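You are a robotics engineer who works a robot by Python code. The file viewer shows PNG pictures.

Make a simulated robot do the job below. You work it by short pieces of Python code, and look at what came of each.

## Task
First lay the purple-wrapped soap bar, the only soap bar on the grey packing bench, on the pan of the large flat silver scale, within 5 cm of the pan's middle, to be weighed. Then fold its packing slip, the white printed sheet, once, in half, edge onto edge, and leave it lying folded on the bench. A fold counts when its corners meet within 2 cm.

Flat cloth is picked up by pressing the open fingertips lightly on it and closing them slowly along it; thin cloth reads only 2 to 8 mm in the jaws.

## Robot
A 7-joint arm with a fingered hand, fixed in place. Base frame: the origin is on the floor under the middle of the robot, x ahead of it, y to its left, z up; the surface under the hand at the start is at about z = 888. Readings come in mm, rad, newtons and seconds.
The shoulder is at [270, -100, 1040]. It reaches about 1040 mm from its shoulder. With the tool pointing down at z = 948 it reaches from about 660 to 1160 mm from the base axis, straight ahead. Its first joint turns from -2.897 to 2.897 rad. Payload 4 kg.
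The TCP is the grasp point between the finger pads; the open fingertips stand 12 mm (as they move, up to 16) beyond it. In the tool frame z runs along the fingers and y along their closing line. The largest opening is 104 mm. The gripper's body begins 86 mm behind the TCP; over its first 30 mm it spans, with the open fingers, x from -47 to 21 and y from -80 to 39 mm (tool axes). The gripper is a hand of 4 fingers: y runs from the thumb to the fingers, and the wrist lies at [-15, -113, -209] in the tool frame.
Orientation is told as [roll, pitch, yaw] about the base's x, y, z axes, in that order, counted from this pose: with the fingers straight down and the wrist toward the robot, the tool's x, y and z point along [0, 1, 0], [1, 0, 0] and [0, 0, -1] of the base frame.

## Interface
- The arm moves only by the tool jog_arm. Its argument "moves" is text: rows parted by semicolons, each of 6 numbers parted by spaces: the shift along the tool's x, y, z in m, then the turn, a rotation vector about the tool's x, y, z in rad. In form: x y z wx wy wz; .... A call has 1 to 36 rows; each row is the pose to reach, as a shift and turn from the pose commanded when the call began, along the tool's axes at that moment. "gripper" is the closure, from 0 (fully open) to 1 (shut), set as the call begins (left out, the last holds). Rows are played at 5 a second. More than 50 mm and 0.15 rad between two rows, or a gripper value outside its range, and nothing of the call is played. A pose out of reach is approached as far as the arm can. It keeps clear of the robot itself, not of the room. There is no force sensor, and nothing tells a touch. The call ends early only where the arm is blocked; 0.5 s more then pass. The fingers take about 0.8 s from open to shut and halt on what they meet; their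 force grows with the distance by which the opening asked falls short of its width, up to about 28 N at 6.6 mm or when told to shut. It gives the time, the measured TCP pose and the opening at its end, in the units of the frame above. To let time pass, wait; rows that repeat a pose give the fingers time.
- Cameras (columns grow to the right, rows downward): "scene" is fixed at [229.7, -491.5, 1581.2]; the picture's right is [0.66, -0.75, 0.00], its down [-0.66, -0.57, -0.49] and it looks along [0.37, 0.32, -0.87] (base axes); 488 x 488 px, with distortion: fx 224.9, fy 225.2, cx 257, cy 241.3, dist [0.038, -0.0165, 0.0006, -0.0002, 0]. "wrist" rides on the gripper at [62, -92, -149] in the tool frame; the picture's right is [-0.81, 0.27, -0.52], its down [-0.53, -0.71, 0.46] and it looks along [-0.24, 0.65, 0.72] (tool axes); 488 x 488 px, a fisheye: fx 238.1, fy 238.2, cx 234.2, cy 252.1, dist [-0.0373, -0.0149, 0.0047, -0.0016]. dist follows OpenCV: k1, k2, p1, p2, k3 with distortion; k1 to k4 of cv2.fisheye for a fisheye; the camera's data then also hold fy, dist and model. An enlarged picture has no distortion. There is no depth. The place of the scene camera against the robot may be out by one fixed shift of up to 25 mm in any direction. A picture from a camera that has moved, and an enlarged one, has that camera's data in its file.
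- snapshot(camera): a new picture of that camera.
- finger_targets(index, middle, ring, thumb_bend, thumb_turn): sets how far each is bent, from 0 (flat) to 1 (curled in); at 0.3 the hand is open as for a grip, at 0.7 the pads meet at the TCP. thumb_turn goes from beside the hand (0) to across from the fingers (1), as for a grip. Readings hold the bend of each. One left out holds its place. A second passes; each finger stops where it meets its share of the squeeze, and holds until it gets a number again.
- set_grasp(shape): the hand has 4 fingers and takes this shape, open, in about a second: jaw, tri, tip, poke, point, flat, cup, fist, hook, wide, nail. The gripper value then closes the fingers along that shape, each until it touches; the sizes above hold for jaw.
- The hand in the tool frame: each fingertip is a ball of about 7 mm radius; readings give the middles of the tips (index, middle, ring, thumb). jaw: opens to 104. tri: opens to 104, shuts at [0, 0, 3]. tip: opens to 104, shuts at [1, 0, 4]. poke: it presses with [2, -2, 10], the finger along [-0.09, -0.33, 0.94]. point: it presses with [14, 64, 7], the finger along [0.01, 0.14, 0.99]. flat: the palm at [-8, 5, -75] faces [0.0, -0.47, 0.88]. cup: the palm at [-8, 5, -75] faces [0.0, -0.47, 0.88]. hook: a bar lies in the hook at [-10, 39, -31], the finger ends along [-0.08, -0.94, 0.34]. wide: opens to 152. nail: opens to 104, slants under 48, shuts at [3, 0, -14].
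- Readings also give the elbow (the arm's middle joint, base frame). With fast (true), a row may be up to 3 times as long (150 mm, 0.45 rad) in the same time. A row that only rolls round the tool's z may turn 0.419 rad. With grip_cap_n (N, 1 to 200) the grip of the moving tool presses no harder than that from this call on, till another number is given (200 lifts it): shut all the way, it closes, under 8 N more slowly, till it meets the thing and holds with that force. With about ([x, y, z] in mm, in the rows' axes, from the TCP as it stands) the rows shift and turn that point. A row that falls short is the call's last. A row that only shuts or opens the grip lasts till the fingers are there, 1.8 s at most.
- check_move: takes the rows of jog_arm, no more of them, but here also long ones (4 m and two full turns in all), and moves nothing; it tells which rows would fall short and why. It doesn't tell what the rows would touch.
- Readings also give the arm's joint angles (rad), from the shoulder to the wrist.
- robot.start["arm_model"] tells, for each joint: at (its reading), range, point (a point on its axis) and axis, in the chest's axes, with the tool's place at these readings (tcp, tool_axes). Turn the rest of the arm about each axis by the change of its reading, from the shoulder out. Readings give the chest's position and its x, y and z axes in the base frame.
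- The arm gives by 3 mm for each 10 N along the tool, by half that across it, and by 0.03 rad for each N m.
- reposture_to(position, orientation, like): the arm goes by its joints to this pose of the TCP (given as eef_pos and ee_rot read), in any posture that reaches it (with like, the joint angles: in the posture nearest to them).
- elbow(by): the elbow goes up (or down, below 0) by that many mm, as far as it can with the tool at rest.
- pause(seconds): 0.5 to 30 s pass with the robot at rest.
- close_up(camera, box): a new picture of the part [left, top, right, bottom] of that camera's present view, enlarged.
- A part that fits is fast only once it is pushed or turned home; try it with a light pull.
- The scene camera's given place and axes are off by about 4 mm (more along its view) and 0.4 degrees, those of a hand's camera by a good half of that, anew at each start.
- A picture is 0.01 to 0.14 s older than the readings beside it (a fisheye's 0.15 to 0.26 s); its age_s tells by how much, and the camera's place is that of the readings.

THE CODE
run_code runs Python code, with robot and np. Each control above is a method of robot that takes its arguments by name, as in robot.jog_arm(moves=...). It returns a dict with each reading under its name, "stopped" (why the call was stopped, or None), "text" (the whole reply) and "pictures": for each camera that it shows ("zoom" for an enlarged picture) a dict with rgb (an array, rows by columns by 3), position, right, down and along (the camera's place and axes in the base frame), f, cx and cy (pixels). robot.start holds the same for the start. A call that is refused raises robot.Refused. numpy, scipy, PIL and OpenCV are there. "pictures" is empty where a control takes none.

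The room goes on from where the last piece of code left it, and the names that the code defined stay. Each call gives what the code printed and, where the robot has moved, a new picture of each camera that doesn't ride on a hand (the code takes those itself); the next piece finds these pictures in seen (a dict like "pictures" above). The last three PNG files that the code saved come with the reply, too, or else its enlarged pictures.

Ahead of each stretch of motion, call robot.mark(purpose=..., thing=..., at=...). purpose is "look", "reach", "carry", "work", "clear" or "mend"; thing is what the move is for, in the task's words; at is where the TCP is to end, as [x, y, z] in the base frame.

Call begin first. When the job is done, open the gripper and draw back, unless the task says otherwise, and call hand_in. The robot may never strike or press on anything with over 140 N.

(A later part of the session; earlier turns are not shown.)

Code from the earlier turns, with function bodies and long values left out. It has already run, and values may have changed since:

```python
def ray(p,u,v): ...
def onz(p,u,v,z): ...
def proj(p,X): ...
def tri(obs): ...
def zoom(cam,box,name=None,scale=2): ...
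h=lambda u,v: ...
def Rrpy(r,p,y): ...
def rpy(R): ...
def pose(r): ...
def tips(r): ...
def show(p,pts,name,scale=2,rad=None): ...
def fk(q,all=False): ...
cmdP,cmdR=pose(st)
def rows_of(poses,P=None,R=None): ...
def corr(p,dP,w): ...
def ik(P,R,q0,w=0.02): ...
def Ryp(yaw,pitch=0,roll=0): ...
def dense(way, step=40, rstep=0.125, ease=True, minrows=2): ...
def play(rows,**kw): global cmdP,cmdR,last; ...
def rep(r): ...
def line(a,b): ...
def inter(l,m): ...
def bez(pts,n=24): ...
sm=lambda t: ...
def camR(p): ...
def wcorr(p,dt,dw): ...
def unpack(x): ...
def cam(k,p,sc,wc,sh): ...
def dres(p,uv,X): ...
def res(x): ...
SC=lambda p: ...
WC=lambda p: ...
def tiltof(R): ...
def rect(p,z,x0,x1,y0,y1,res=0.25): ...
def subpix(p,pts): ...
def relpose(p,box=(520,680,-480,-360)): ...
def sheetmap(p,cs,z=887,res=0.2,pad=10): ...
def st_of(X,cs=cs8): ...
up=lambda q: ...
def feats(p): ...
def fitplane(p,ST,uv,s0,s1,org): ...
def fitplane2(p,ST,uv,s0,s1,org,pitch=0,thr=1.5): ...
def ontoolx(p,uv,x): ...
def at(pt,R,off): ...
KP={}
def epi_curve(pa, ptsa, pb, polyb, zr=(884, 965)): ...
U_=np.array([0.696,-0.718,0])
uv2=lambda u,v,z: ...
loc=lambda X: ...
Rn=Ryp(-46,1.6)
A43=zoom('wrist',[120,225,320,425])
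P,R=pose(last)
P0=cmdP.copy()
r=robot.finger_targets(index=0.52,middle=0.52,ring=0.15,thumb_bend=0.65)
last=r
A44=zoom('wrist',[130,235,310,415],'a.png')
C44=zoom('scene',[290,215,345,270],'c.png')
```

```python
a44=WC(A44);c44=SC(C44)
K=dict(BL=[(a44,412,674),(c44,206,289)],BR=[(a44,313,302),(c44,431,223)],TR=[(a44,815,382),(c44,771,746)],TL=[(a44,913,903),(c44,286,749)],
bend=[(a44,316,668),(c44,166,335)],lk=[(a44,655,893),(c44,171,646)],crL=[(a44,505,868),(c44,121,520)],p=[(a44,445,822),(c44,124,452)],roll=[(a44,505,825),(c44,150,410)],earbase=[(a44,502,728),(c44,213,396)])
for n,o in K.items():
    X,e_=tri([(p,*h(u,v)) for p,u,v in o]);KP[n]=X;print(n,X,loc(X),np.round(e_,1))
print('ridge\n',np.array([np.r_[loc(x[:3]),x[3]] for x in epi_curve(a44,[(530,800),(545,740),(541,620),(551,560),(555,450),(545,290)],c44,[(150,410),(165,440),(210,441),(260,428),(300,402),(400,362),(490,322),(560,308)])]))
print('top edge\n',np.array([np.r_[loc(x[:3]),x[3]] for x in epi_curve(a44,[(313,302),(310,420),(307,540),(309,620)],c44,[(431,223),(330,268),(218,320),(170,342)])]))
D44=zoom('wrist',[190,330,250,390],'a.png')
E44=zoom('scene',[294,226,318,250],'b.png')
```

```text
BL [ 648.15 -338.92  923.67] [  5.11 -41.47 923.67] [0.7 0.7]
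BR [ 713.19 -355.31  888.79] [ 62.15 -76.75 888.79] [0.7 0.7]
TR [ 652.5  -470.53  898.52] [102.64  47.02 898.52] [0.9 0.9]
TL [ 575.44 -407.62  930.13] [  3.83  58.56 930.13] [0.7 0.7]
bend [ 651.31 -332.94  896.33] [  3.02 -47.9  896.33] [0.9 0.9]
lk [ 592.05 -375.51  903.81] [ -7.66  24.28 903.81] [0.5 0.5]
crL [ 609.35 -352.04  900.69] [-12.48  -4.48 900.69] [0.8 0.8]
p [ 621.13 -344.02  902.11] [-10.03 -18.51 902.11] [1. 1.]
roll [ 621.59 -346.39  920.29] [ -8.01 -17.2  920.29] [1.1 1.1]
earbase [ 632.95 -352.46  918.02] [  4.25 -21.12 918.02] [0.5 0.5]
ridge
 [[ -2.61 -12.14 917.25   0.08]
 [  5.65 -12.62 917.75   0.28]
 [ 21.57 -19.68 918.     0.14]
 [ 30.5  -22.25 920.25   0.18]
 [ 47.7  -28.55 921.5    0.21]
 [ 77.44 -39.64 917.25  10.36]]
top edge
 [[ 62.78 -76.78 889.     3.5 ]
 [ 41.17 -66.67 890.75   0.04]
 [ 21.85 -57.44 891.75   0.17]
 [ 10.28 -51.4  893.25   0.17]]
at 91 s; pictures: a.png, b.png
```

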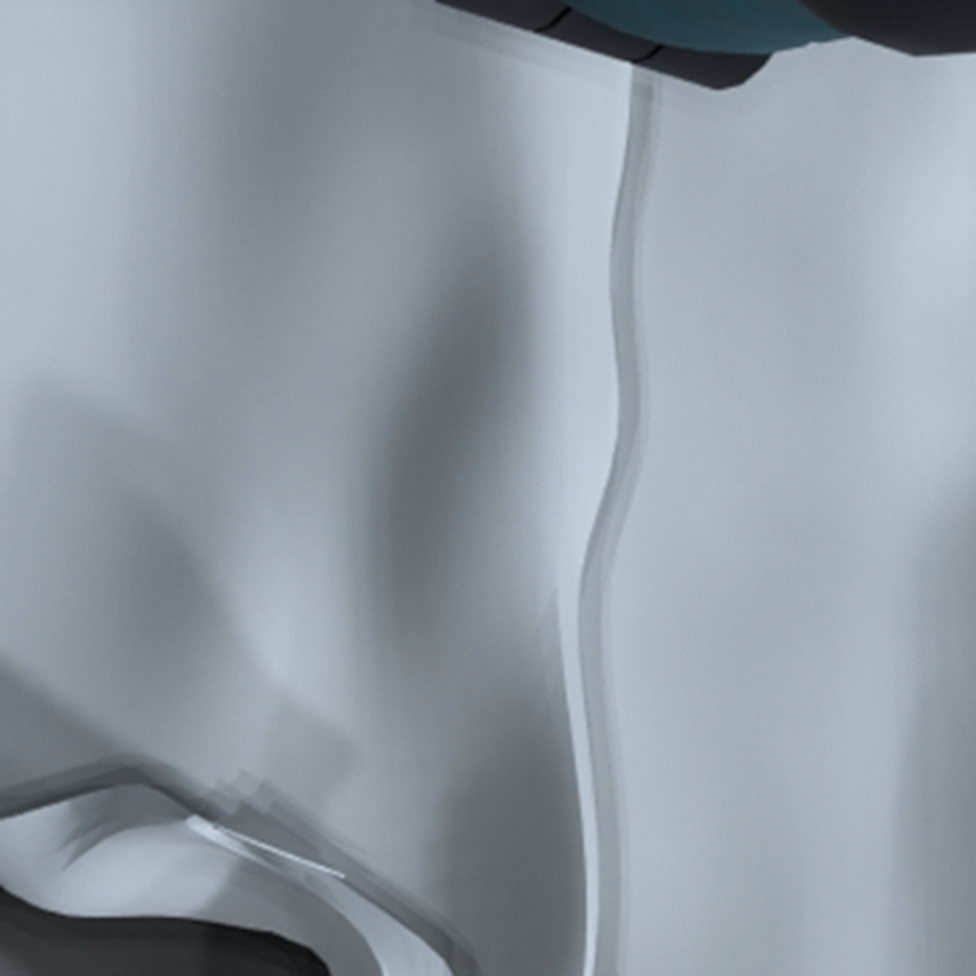

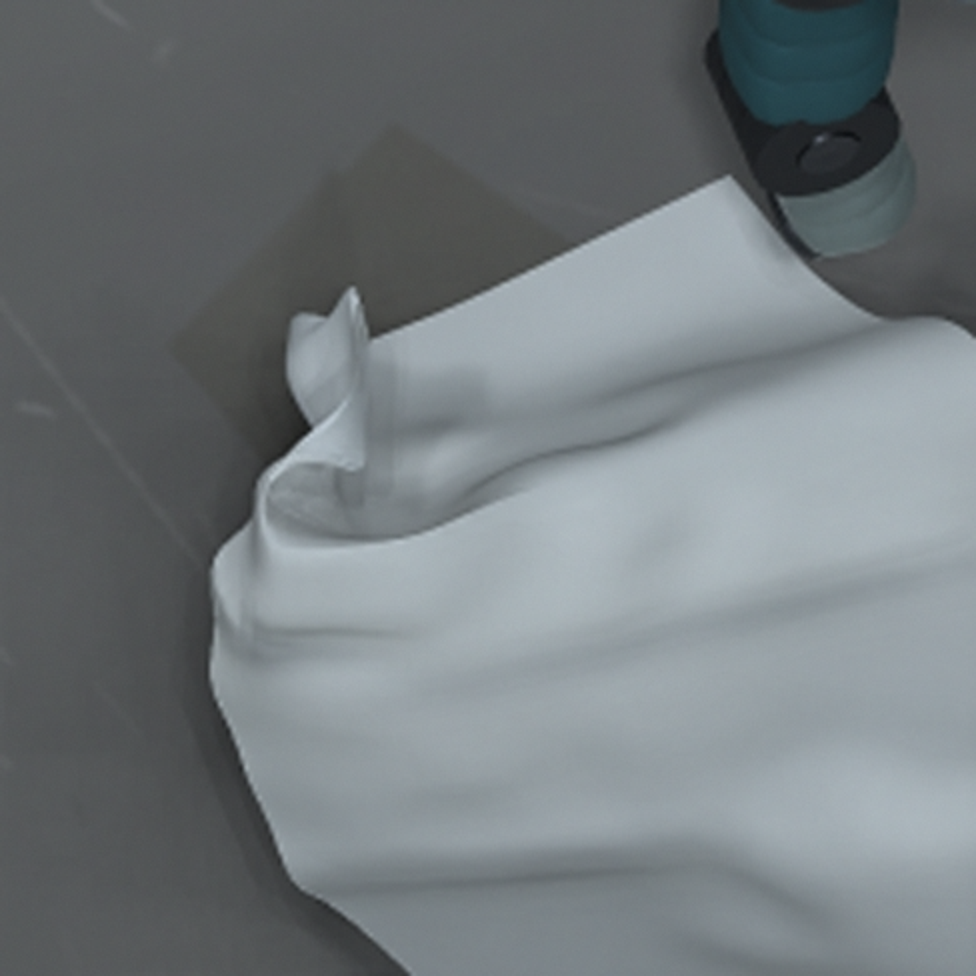

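```python
Oa=np.array([651.3,-332.9,0]);Aa=np.array([0.940,-0.342,0]);Ba=np.array([-0.342,-0.940,0])
ab=lambda a,b,z:Oa+a*Aa+b*Ba+np.array([0,0,z])
lab=lambda X:np.array([(X-Oa)@Aa,(X-Oa)@Ba,X[2]])
r=robot.finger_targets(index=0.55,middle=0.55,thumb_bend=0.72);last=r;rep(r)
bias=np.array([0.6,1.0,1.8]);ft=np.array([-2.5,26,4.0])
R8_=Ryp(-20,8)
way=[at(ab(75,15,940)-bias,Ryp(-33,5),ft),at(ab(60,18,934)-bias,R8_,ft),at(ab(57,18.5,918)-bias,R8_,ft),at(ab(54.5,18.5,903)-bias,R8_,ft),at(ab(54,18.5,893.3)-bias,R8_,ft)]
rows=dense(way,step=11,rstep=0.1)
robot.mark(purpose='mend',thing='packing slip',at=[float(x) for x in way[-1][0]])
r=play(rows);rep(r);print([lab(x) for x in tips(r)])
A45=zoom('wrist',[130,225,310,405],'a.png')
C45=zoom('scene',[290,215,345,270],'c.png')
```

```text
t 92.1 pos [ 702.7 -386.6  934.7] err [0.96 1.78 2.  ] rot err deg [ 0.08 -0.32  0.1 ] w 15.4 bend [0.55, 0.55, 0.15, 0.72, 1.0] 
 tips [[6.2, 26.0, 4.0], [-10.7, 27.0, 3.7], [-29.4, 79.9, -9.0], [2.0, -3.7, 1.3]] 
 q [-1.752, -0.461, -2.161, 2.246, -1.665, 0.501, 1.723] elbow [340.5, -299.6, 1410.8]
t 95.0 pos [ 672.3 -356.9  903.2] err [-0.02  1.89  4.12] rot err deg [ 0.04 -0.23  0.05] w 15.0 bend [0.56, 0.55, 0.15, 0.72, 1.0] 
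 tips [[6.2, 26.0, 4.0], [-10.6, 26.7, 3.9], [-29.0, 80.2, -8.9], [2.0, -3.7, 1.3]] 
 q [-1.625, -0.538, -2.1, 2.286, -1.459, 0.305, 1.058] elbow [315.5, -330.8, 1395.0]
[array([ 53.17,   9.14, 895.72]), array([ 53.89,  25.95, 895.69]), array([108.66,  44.33, 901.09]), array([ 24.1 ,  13.38, 902.42])]
at 95 s; pictures: scene, a.png, c.png
```

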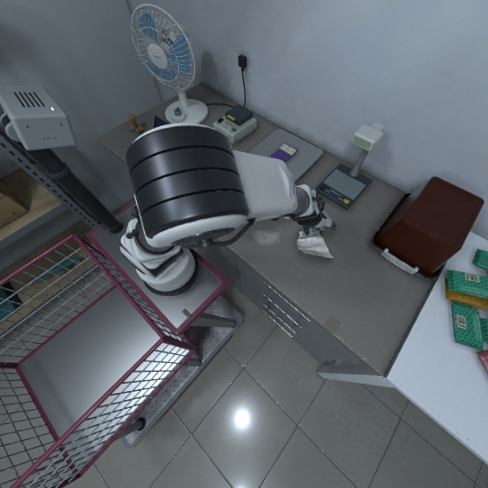

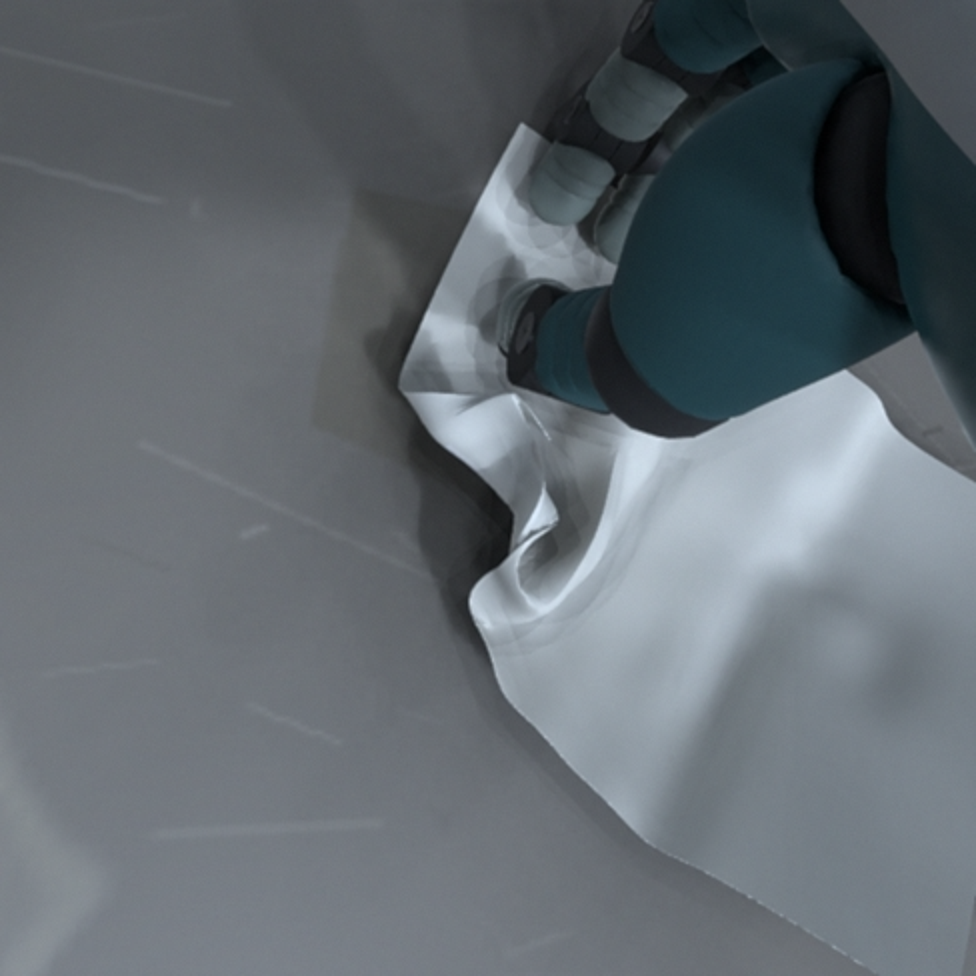

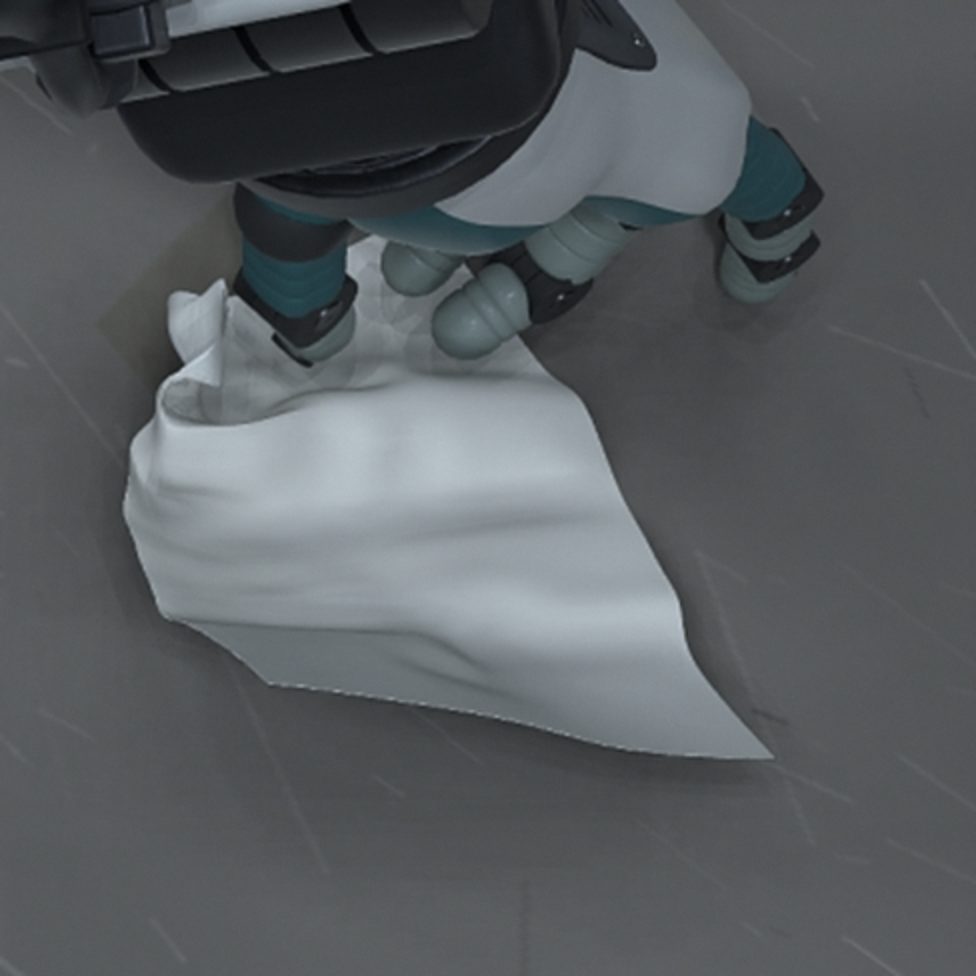

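```python
pin=ab(54,18.5,892.6)-bias
r=play([at(pin,Ryp(-20,p),ft) for p in (6,3.5,2)]);rep(r)
r=robot.finger_targets(index=0.33,middle=0.33);last=r;rep(r);print([lab(x) for x in tips(r)])
A46=zoom('wrist',[130,215,310,395],'a.png')
A46=zoom('wrist',[130,215,310,395],'a.png')
C46=zoom('scene',[292,212,352,272],'c.png')
```

```text
t 96.1 pos [ 670.4 -358.2  900.1] err [-1.3   0.37  4.4 ] rot err deg [-0.25 -0.51  0.12] w 17.6 bend [0.54, 0.56, 0.15, 0.72, 1.0] 
 tips [[6.1, 29.0, 4.6], [-10.6, 26.7, 3.9], [-29.0, 80.2, -8.9], [2.0, -3.7, 1.3]] 
 q [-1.529, -0.599, -2.007, 2.358, -1.976, 0.346, 1.513] elbow [299.2, -355.2, 1379.4]
t 97.4 pos [ 670.2 -358.7  900.2] err [-1.5  -0.13  4.5 ] rot err deg [-0.34 -0.6   0.12] w 37.2 bend [0.38, 0.39, 0.15, 0.73, 1.0] 
 tips [[5.7, 47.8, 5.0], [-11.1, 46.3, 2.4], [-29.0, 80.2, -8.9], [2.0, -3.7, 1.3]] 
 q [-1.525, -0.602, -2.002, 2.36, -1.983, 0.349, 1.517] elbow [295.9, -353.9, 1379.0]
[array([ 74.26,  12.  , 894.09]), array([ 72.86,  28.81, 896.76]), array([107.05,  46.62, 907.31]), array([ 22.86,  15.8 , 898.98])]
at 98 s; pictures: scene, a.png, c.png
```

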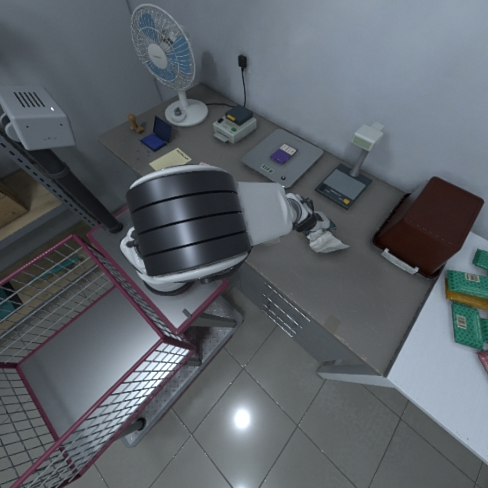

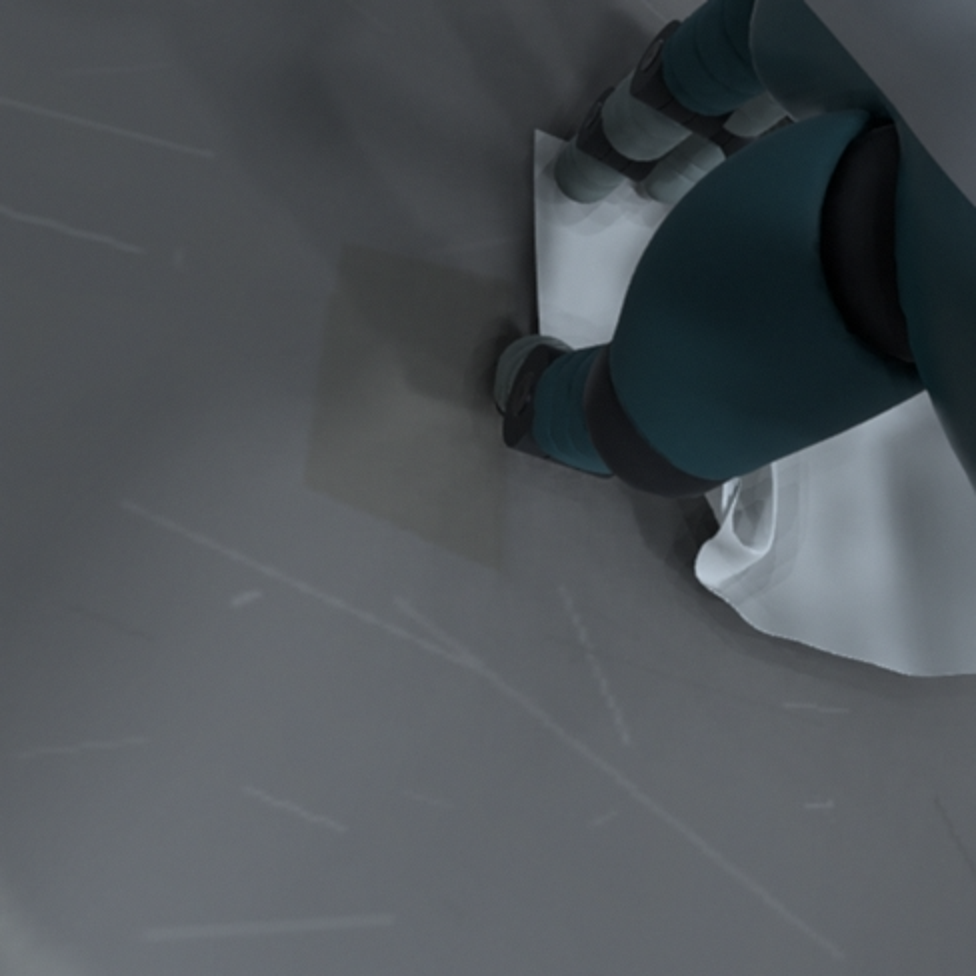

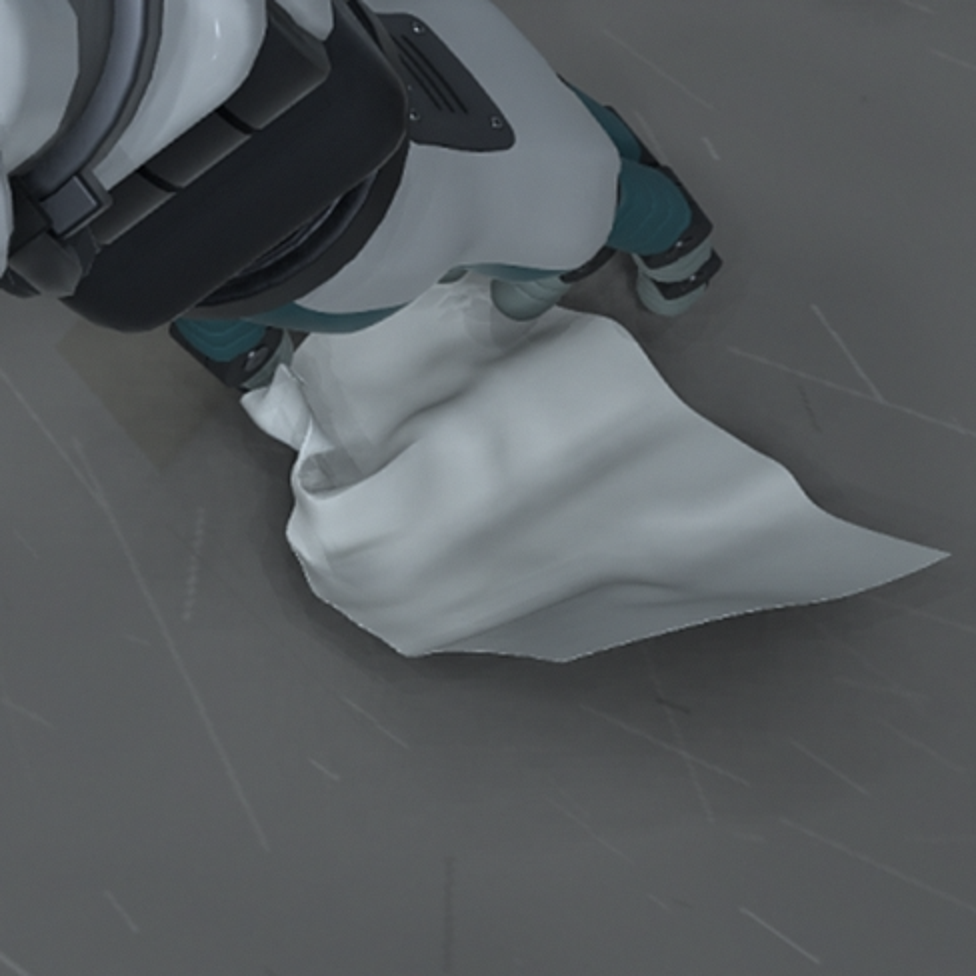

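```python
P0=cmdP.copy();R0_=cmdR.copy()
r=play([(P0+[0,0,z],R0_) for z in (6,20,35,44)]);rep(r)
r=robot.finger_targets(index=0.55,middle=0.15,ring=0.15,thumb_bend=0.72);last=r
A47=zoom('wrist',[150,215,350,415],'a.png')
A47=zoom('wrist',[150,215,350,415],'a.png')
C47=zoom('scene',[298,215,358,275],'c.png')
```

```text
t 99.9 pos [ 672.3 -357.2  941.4] err [0.6  1.37 1.7 ] rot err deg [0.   0.01 0.18] w 43.7 bend [0.33, 0.33, 0.15, 0.73, 1.0] 
 tips [[6.3, 55.0, 4.2], [-11.3, 56.0, 3.6], [-29.0, 80.2, -8.9], [1.6, -2.9, 1.1]] 
 q [-1.529, -0.417, -2.042, 2.327, -1.545, 0.187, 1.166] elbow [295.7, -290.5, 1419.2]
at 101 s; pictures: scene, a.png, c.png
```

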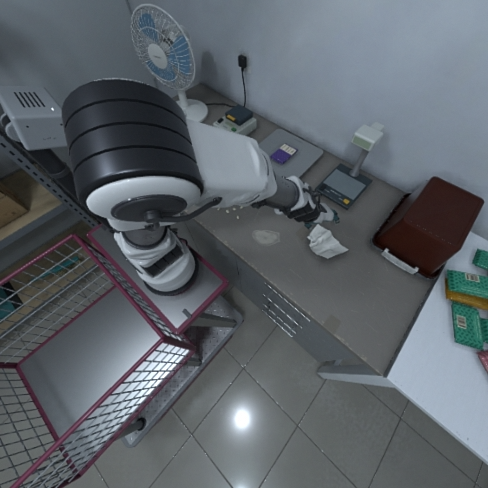

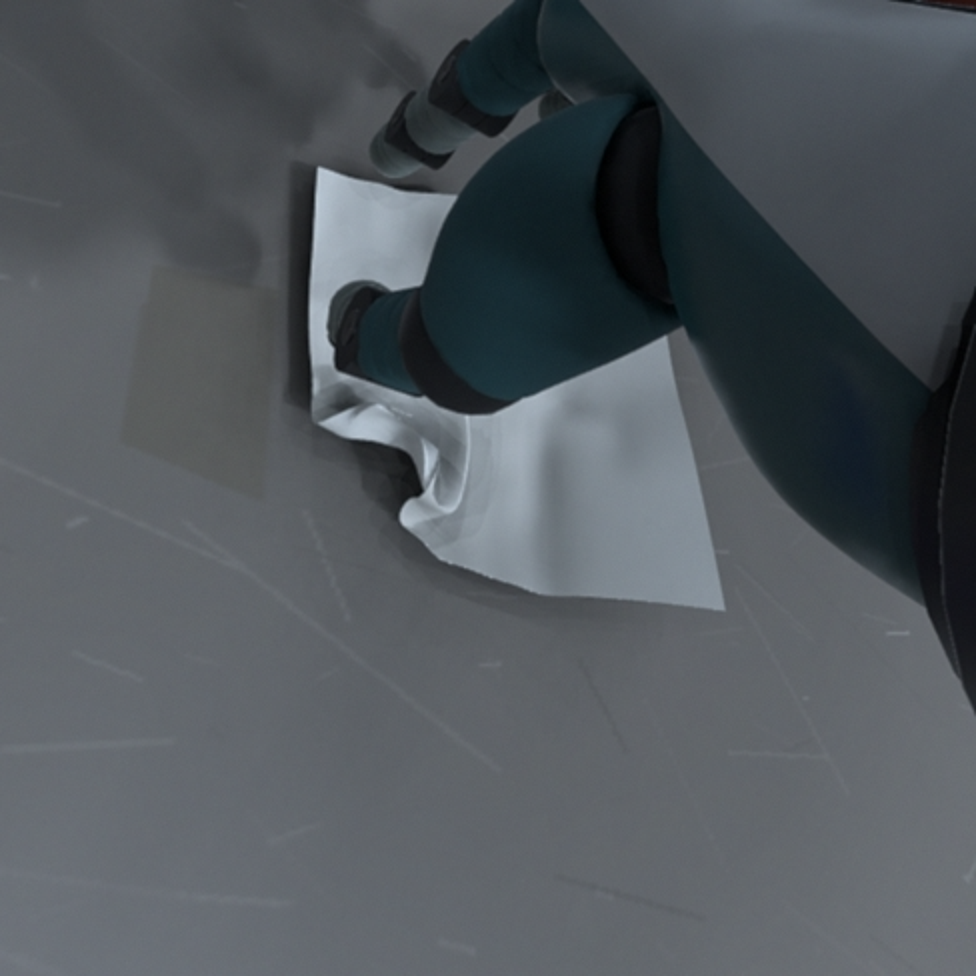

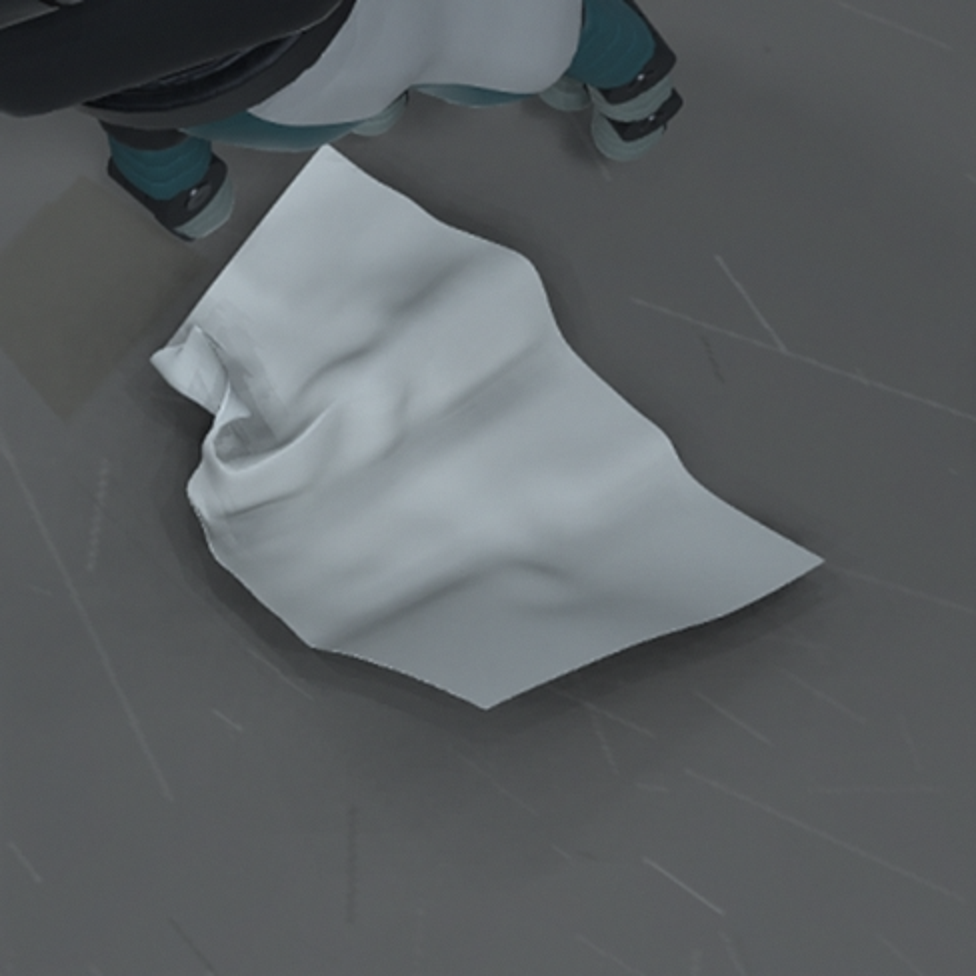

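```python
a47=WC(A47);c47=SC(C47)
K=dict(BL=[(a47,378,403),(c47,196,323)],BR=[(a47,318,166),(c47,328,144)],TL=[(a47,725,610),(c47,486,709)],
bend=[(a47,313,422),(c47,150,359)],lk=[(a47,537,594),(c47,311,646)],crL=[(a47,440,561),(c47,214,556)],p=[(a47,400,518),(c47,187,487)],roll=[(a47,448,513),(c47,212,440)],earbase=[(a47,438,452),(c47,248,413)])
for n,o in K.items():
    X,e_=tri([(p,*h(u,v)) for p,u,v in o]);KP[n]=X;print(n,X,np.round(e_,1))
for n,uv in dict(TR=(825,561),r1=(533,262),r0=(445,225),r2=(562,340),r3=(670,438)).items(): print(n,[onz(c47,*h(*uv),z).round(0).tolist() for z in (890,900,915)])
D47=zoom('wrist',[195,285,265,355],'a.png')
E47=zoom('scene',[303,228,327,252],'b.png')
```

```text
BL [ 657.13 -367.72  921.49] [1.1 1.1]
BR [ 726.36 -358.9   901.82] [0.8 0.8]
TL [ 616.69 -461.09  930.61] [0.9 0.9]
bend [ 656.34 -361.5   900.52] [0.9 0.9]
lk [ 620.75 -425.4   902.91] [0.5 0.5]
crL [ 627.26 -398.53  899.  ] [0.9 0.9]
p [ 635.85 -385.48  901.32] [1.1 1.1]
roll [ 635.35 -386.08  922.13] [0.5 0.5]
earbase [ 649.19 -387.15  916.68] [0.8 0.8]
TR [[715.0, -493.0, 890.0], [708.0, -493.0, 900.0], [698.0, -493.0, 915.0]]
r1 [[738.0, -408.0, 890.0], [730.0, -409.0, 900.0], [720.0, -411.0, 915.0]]
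r0 [[733.0, -388.0, 890.0], [726.0, -389.0, 900.0], [715.0, -392.0, 915.0]]
r2 [[725.0, -423.0, 890.0], [718.0, -424.0, 900.0], [707.0, -426.0, 915.0]]
r3 [[719.0, -453.0, 890.0], [712.0, -454.0, 900.0], [702.0, -455.0, 915.0]]
at 101 s; pictures: a.png, b.png
```

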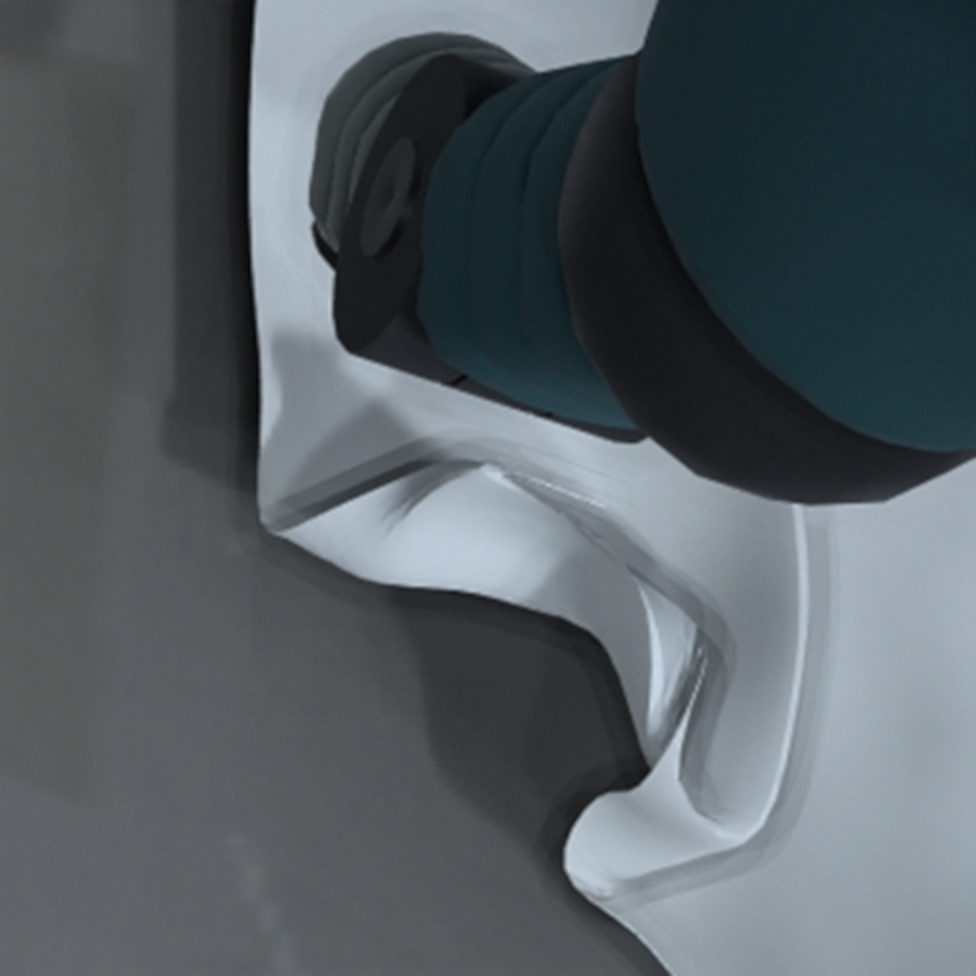

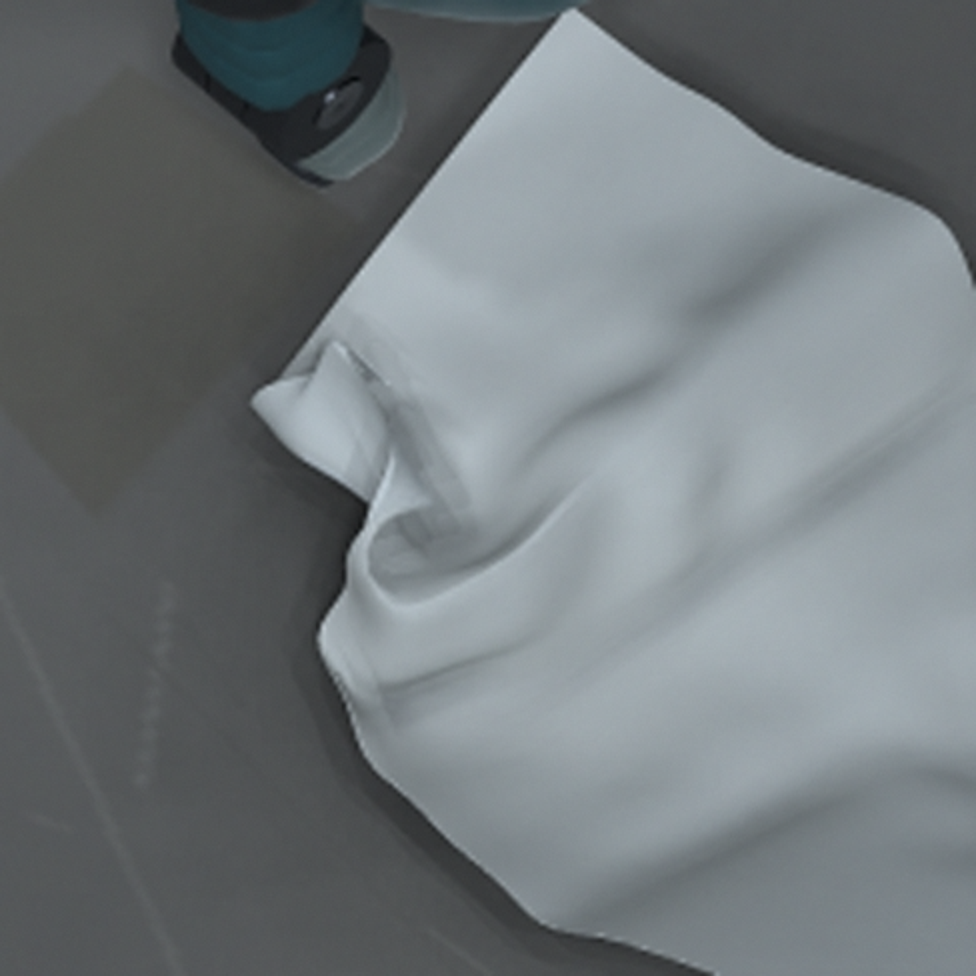

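```python
bias=np.array([-0.3,1.2,1.8]);fi=np.array([6.2,26,4.0])
Y3=1.0
pin=np.array([712.5,-373.5,0])-bias
way=[at(pin+[4,2,934],Ryp(-6,7),fi),at(pin+[3,0,922],Ryp(Y3,8),fi),at(pin+[0.5,0,904],Ryp(Y3,8),fi),at(pin+[0,0,893],Ryp(Y3,6),fi),at(pin+[0,0,892.4],Ryp(Y3,2.2),fi)]
rows=dense(way,step=9,rstep=0.07)
print(len(rows),robot.check_move(moves=rows_of(rows))['text'])
robot.mark(purpose='mend',thing='packing slip',at=[float(x) for x in way[-1][0]])
r=play(rows);rep(r);print(tips(r))
A48=zoom('wrist',[130,215,310,395],'a.png')
C48=zoom('scene',[298,215,358,275],'c.png')
```

```text
12 every row is in reach
fingertips at the last pose, as now bent (base frame): [[732.0, -372.0, 890.0], [770.0, -389.0, 896.0], [767.0, -407.0, 903.0], [682.0, -378.0, 896.0]]
t 104.0 pos [ 687.4 -380.1  901.4] err [0.32 1.25 5.8 ] rot err deg [ 0.29 -0.42  0.19] w 15.2 bend [0.56, 0.15, 0.15, 0.75, 1.0] 
 tips [[6.3, 24.6, 3.5], [-10.9, 84.1, -3.2], [-29.0, 80.2, -8.9], [2.0, -4.9, 1.7]] 
 q [-1.431, -0.815, -1.895, 2.204, -1.309, 0.339, 0.398] elbow [264.5, -417.4, 1319.7]
[[ 711.74 -373.27  897.17]
 [ 771.77 -389.25  901.94]
 [ 768.42 -407.45  907.66]
 [ 682.41 -378.2   899.86]]
at 104 s; pictures: scene, a.png, c.png
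```

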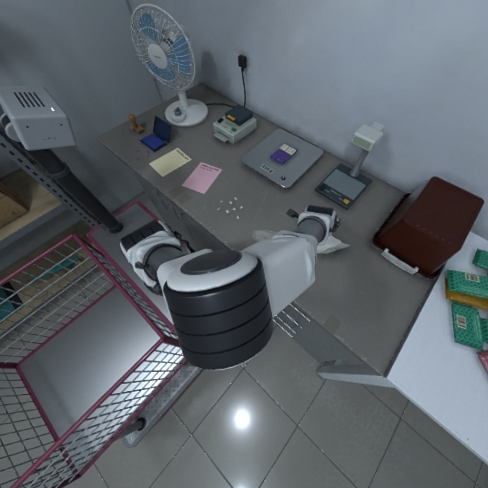

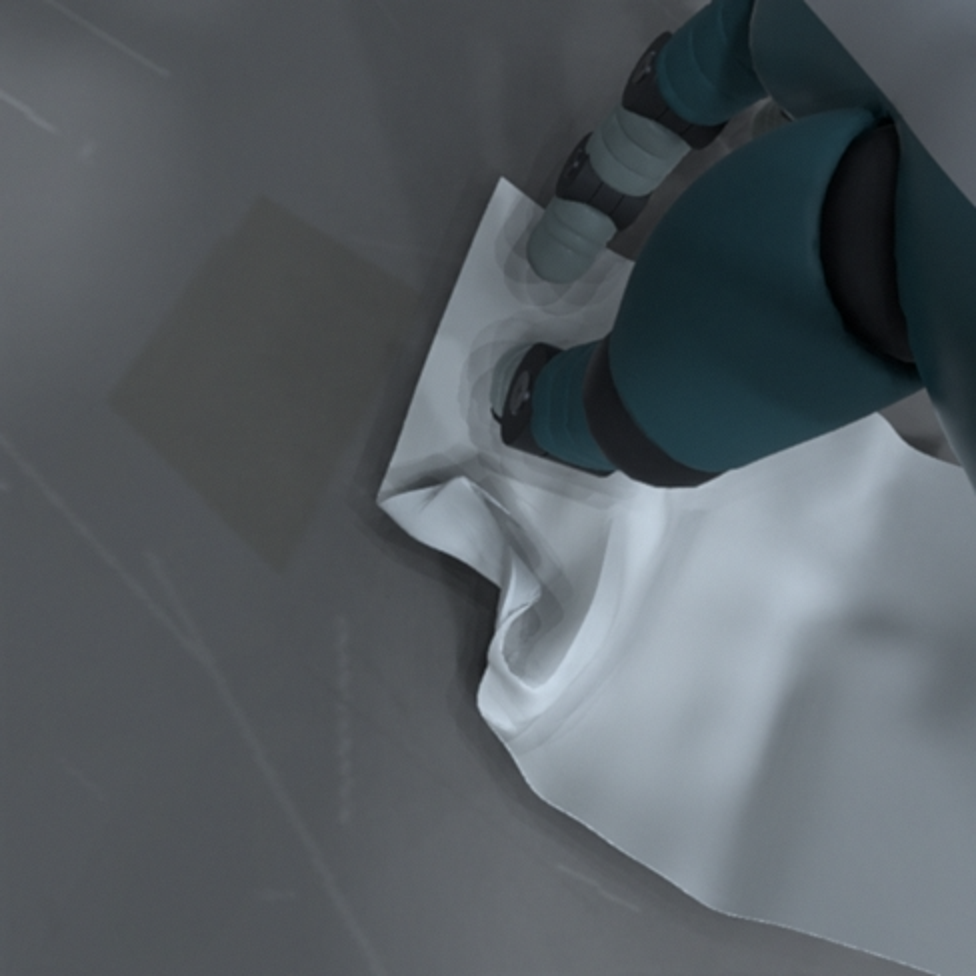

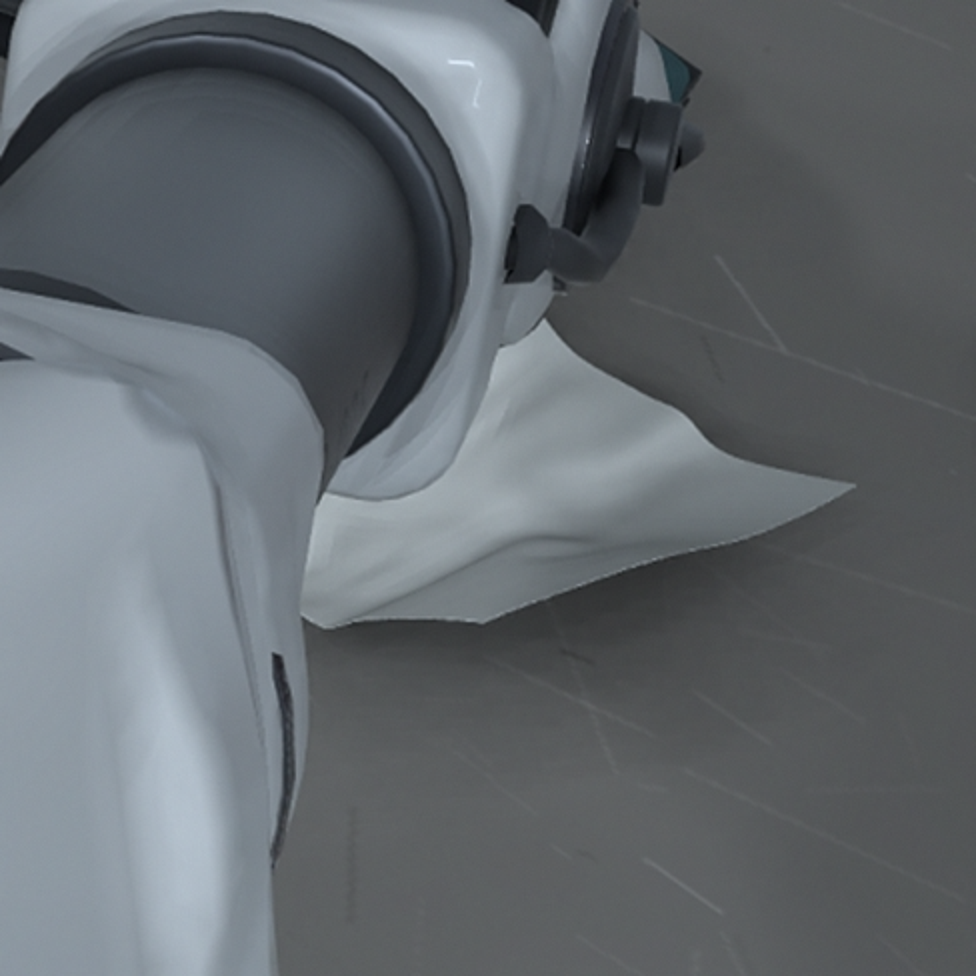

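```python
print(cmdP, cmdR)
w=zoom('wrist',[110,195,330,415],'w.png')
s=zoom('scene',[298,215,358,275],'s.png')
```

```text
[ 687.08 -381.35  895.6 ] [[-0.02  1.   -0.04]
 [ 1.    0.02 -0.  ]
 [-0.   -0.04 -1.  ]]
at 104 s; pictures: w.png, s.png
```

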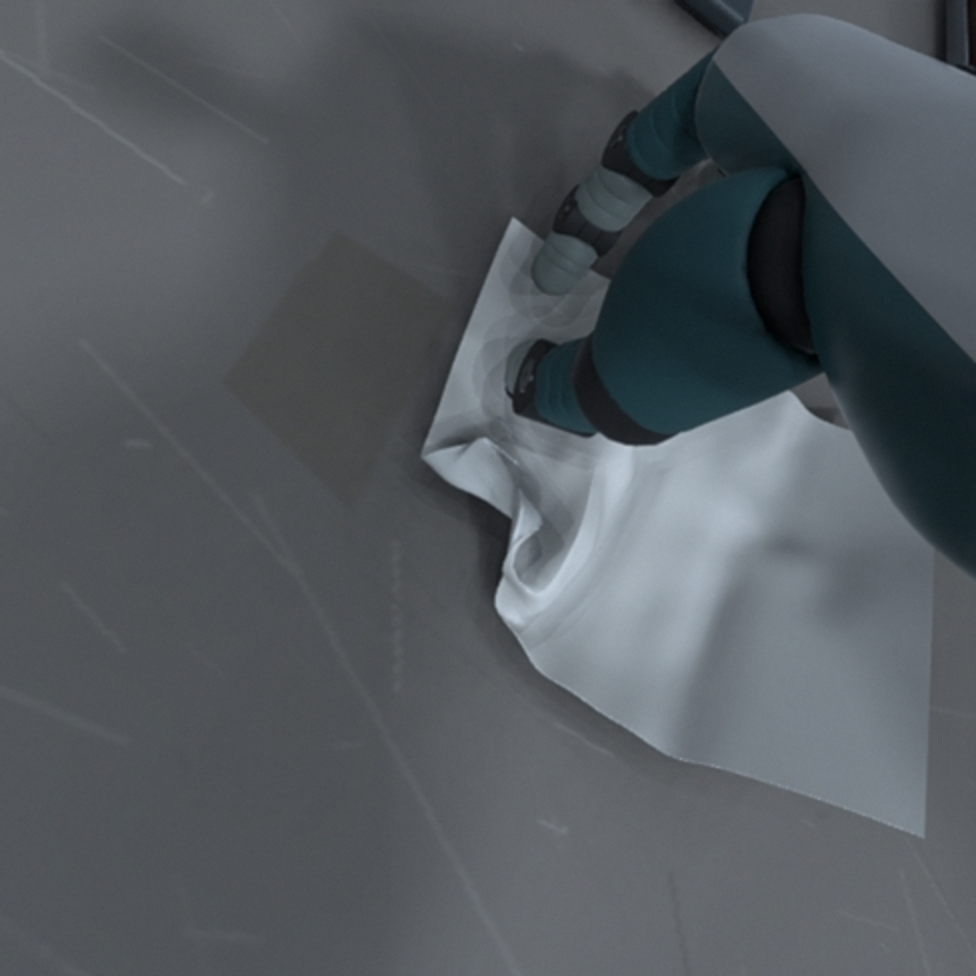

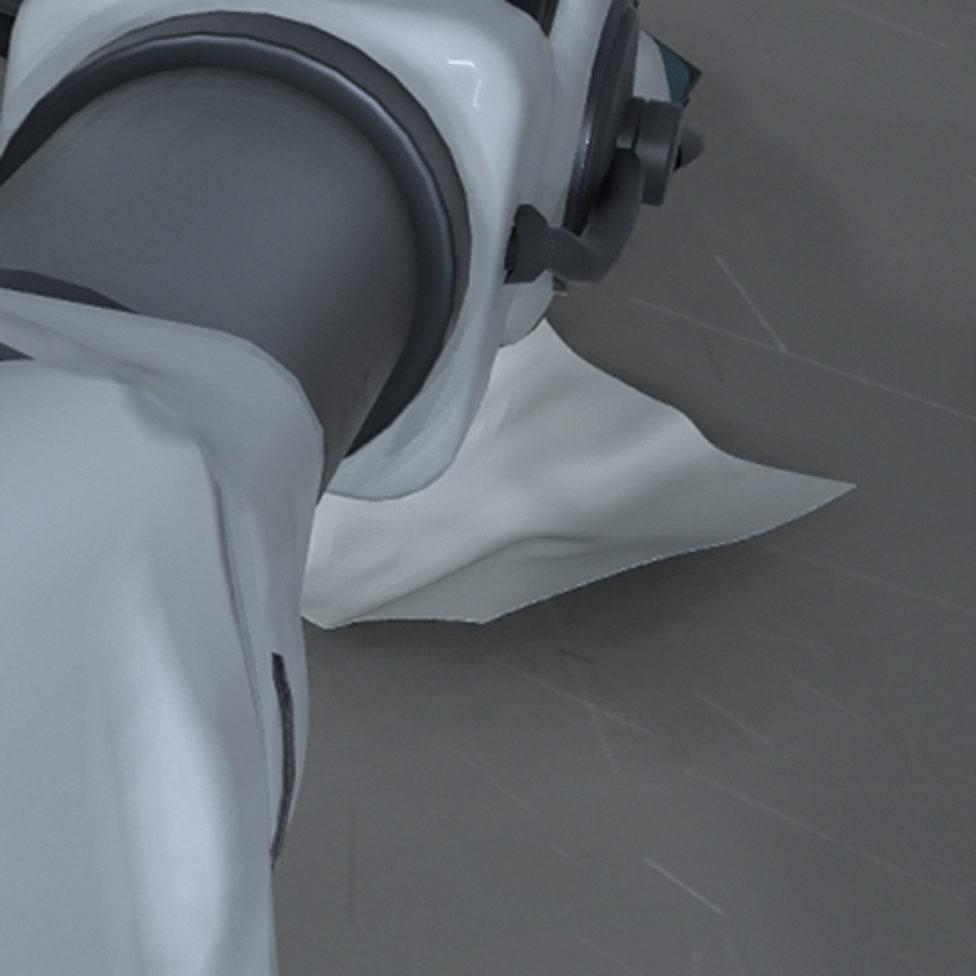

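```python
w0=zoom('wrist',[180,255,280,355],'w0.png')
robot.mark(purpose='mend',thing='packing slip',at=[687,-380,901])
r=robot.finger_targets(index=0.36);last=r
rep(r);print(tips(r))
w=zoom('wrist',[130,195,310,375])
w=zoom('wrist',[130,195,310,375],'w.png')
s=zoom('scene',[298,215,358,275],'s.png')
```

```text
t 105.4 pos [ 686.6 -381.3  900.3] err [-0.48  0.05  4.7 ] rot err deg [ 0.24 -0.53  0.08] w 36.3 bend [0.39, 0.15, 0.15, 0.76, 1.0] 
 tips [[9.1, 47.8, 3.8], [-10.9, 84.1, -3.2], [-29.0, 80.2, -8.9], [1.4, -3.9, 1.6]] 
 q [-1.429, -0.812, -1.897, 2.208, -1.316, 0.33, 0.407] elbow [264.5, -417.4, 1319.7]
[[ 734.09 -371.28  895.15]
 [ 770.95 -390.61  901.02]
 [ 767.56 -408.8   906.75]
 [ 682.63 -379.97  898.82]]
at 106 s; pictures: scene, w0.png, w.png, s.png
```

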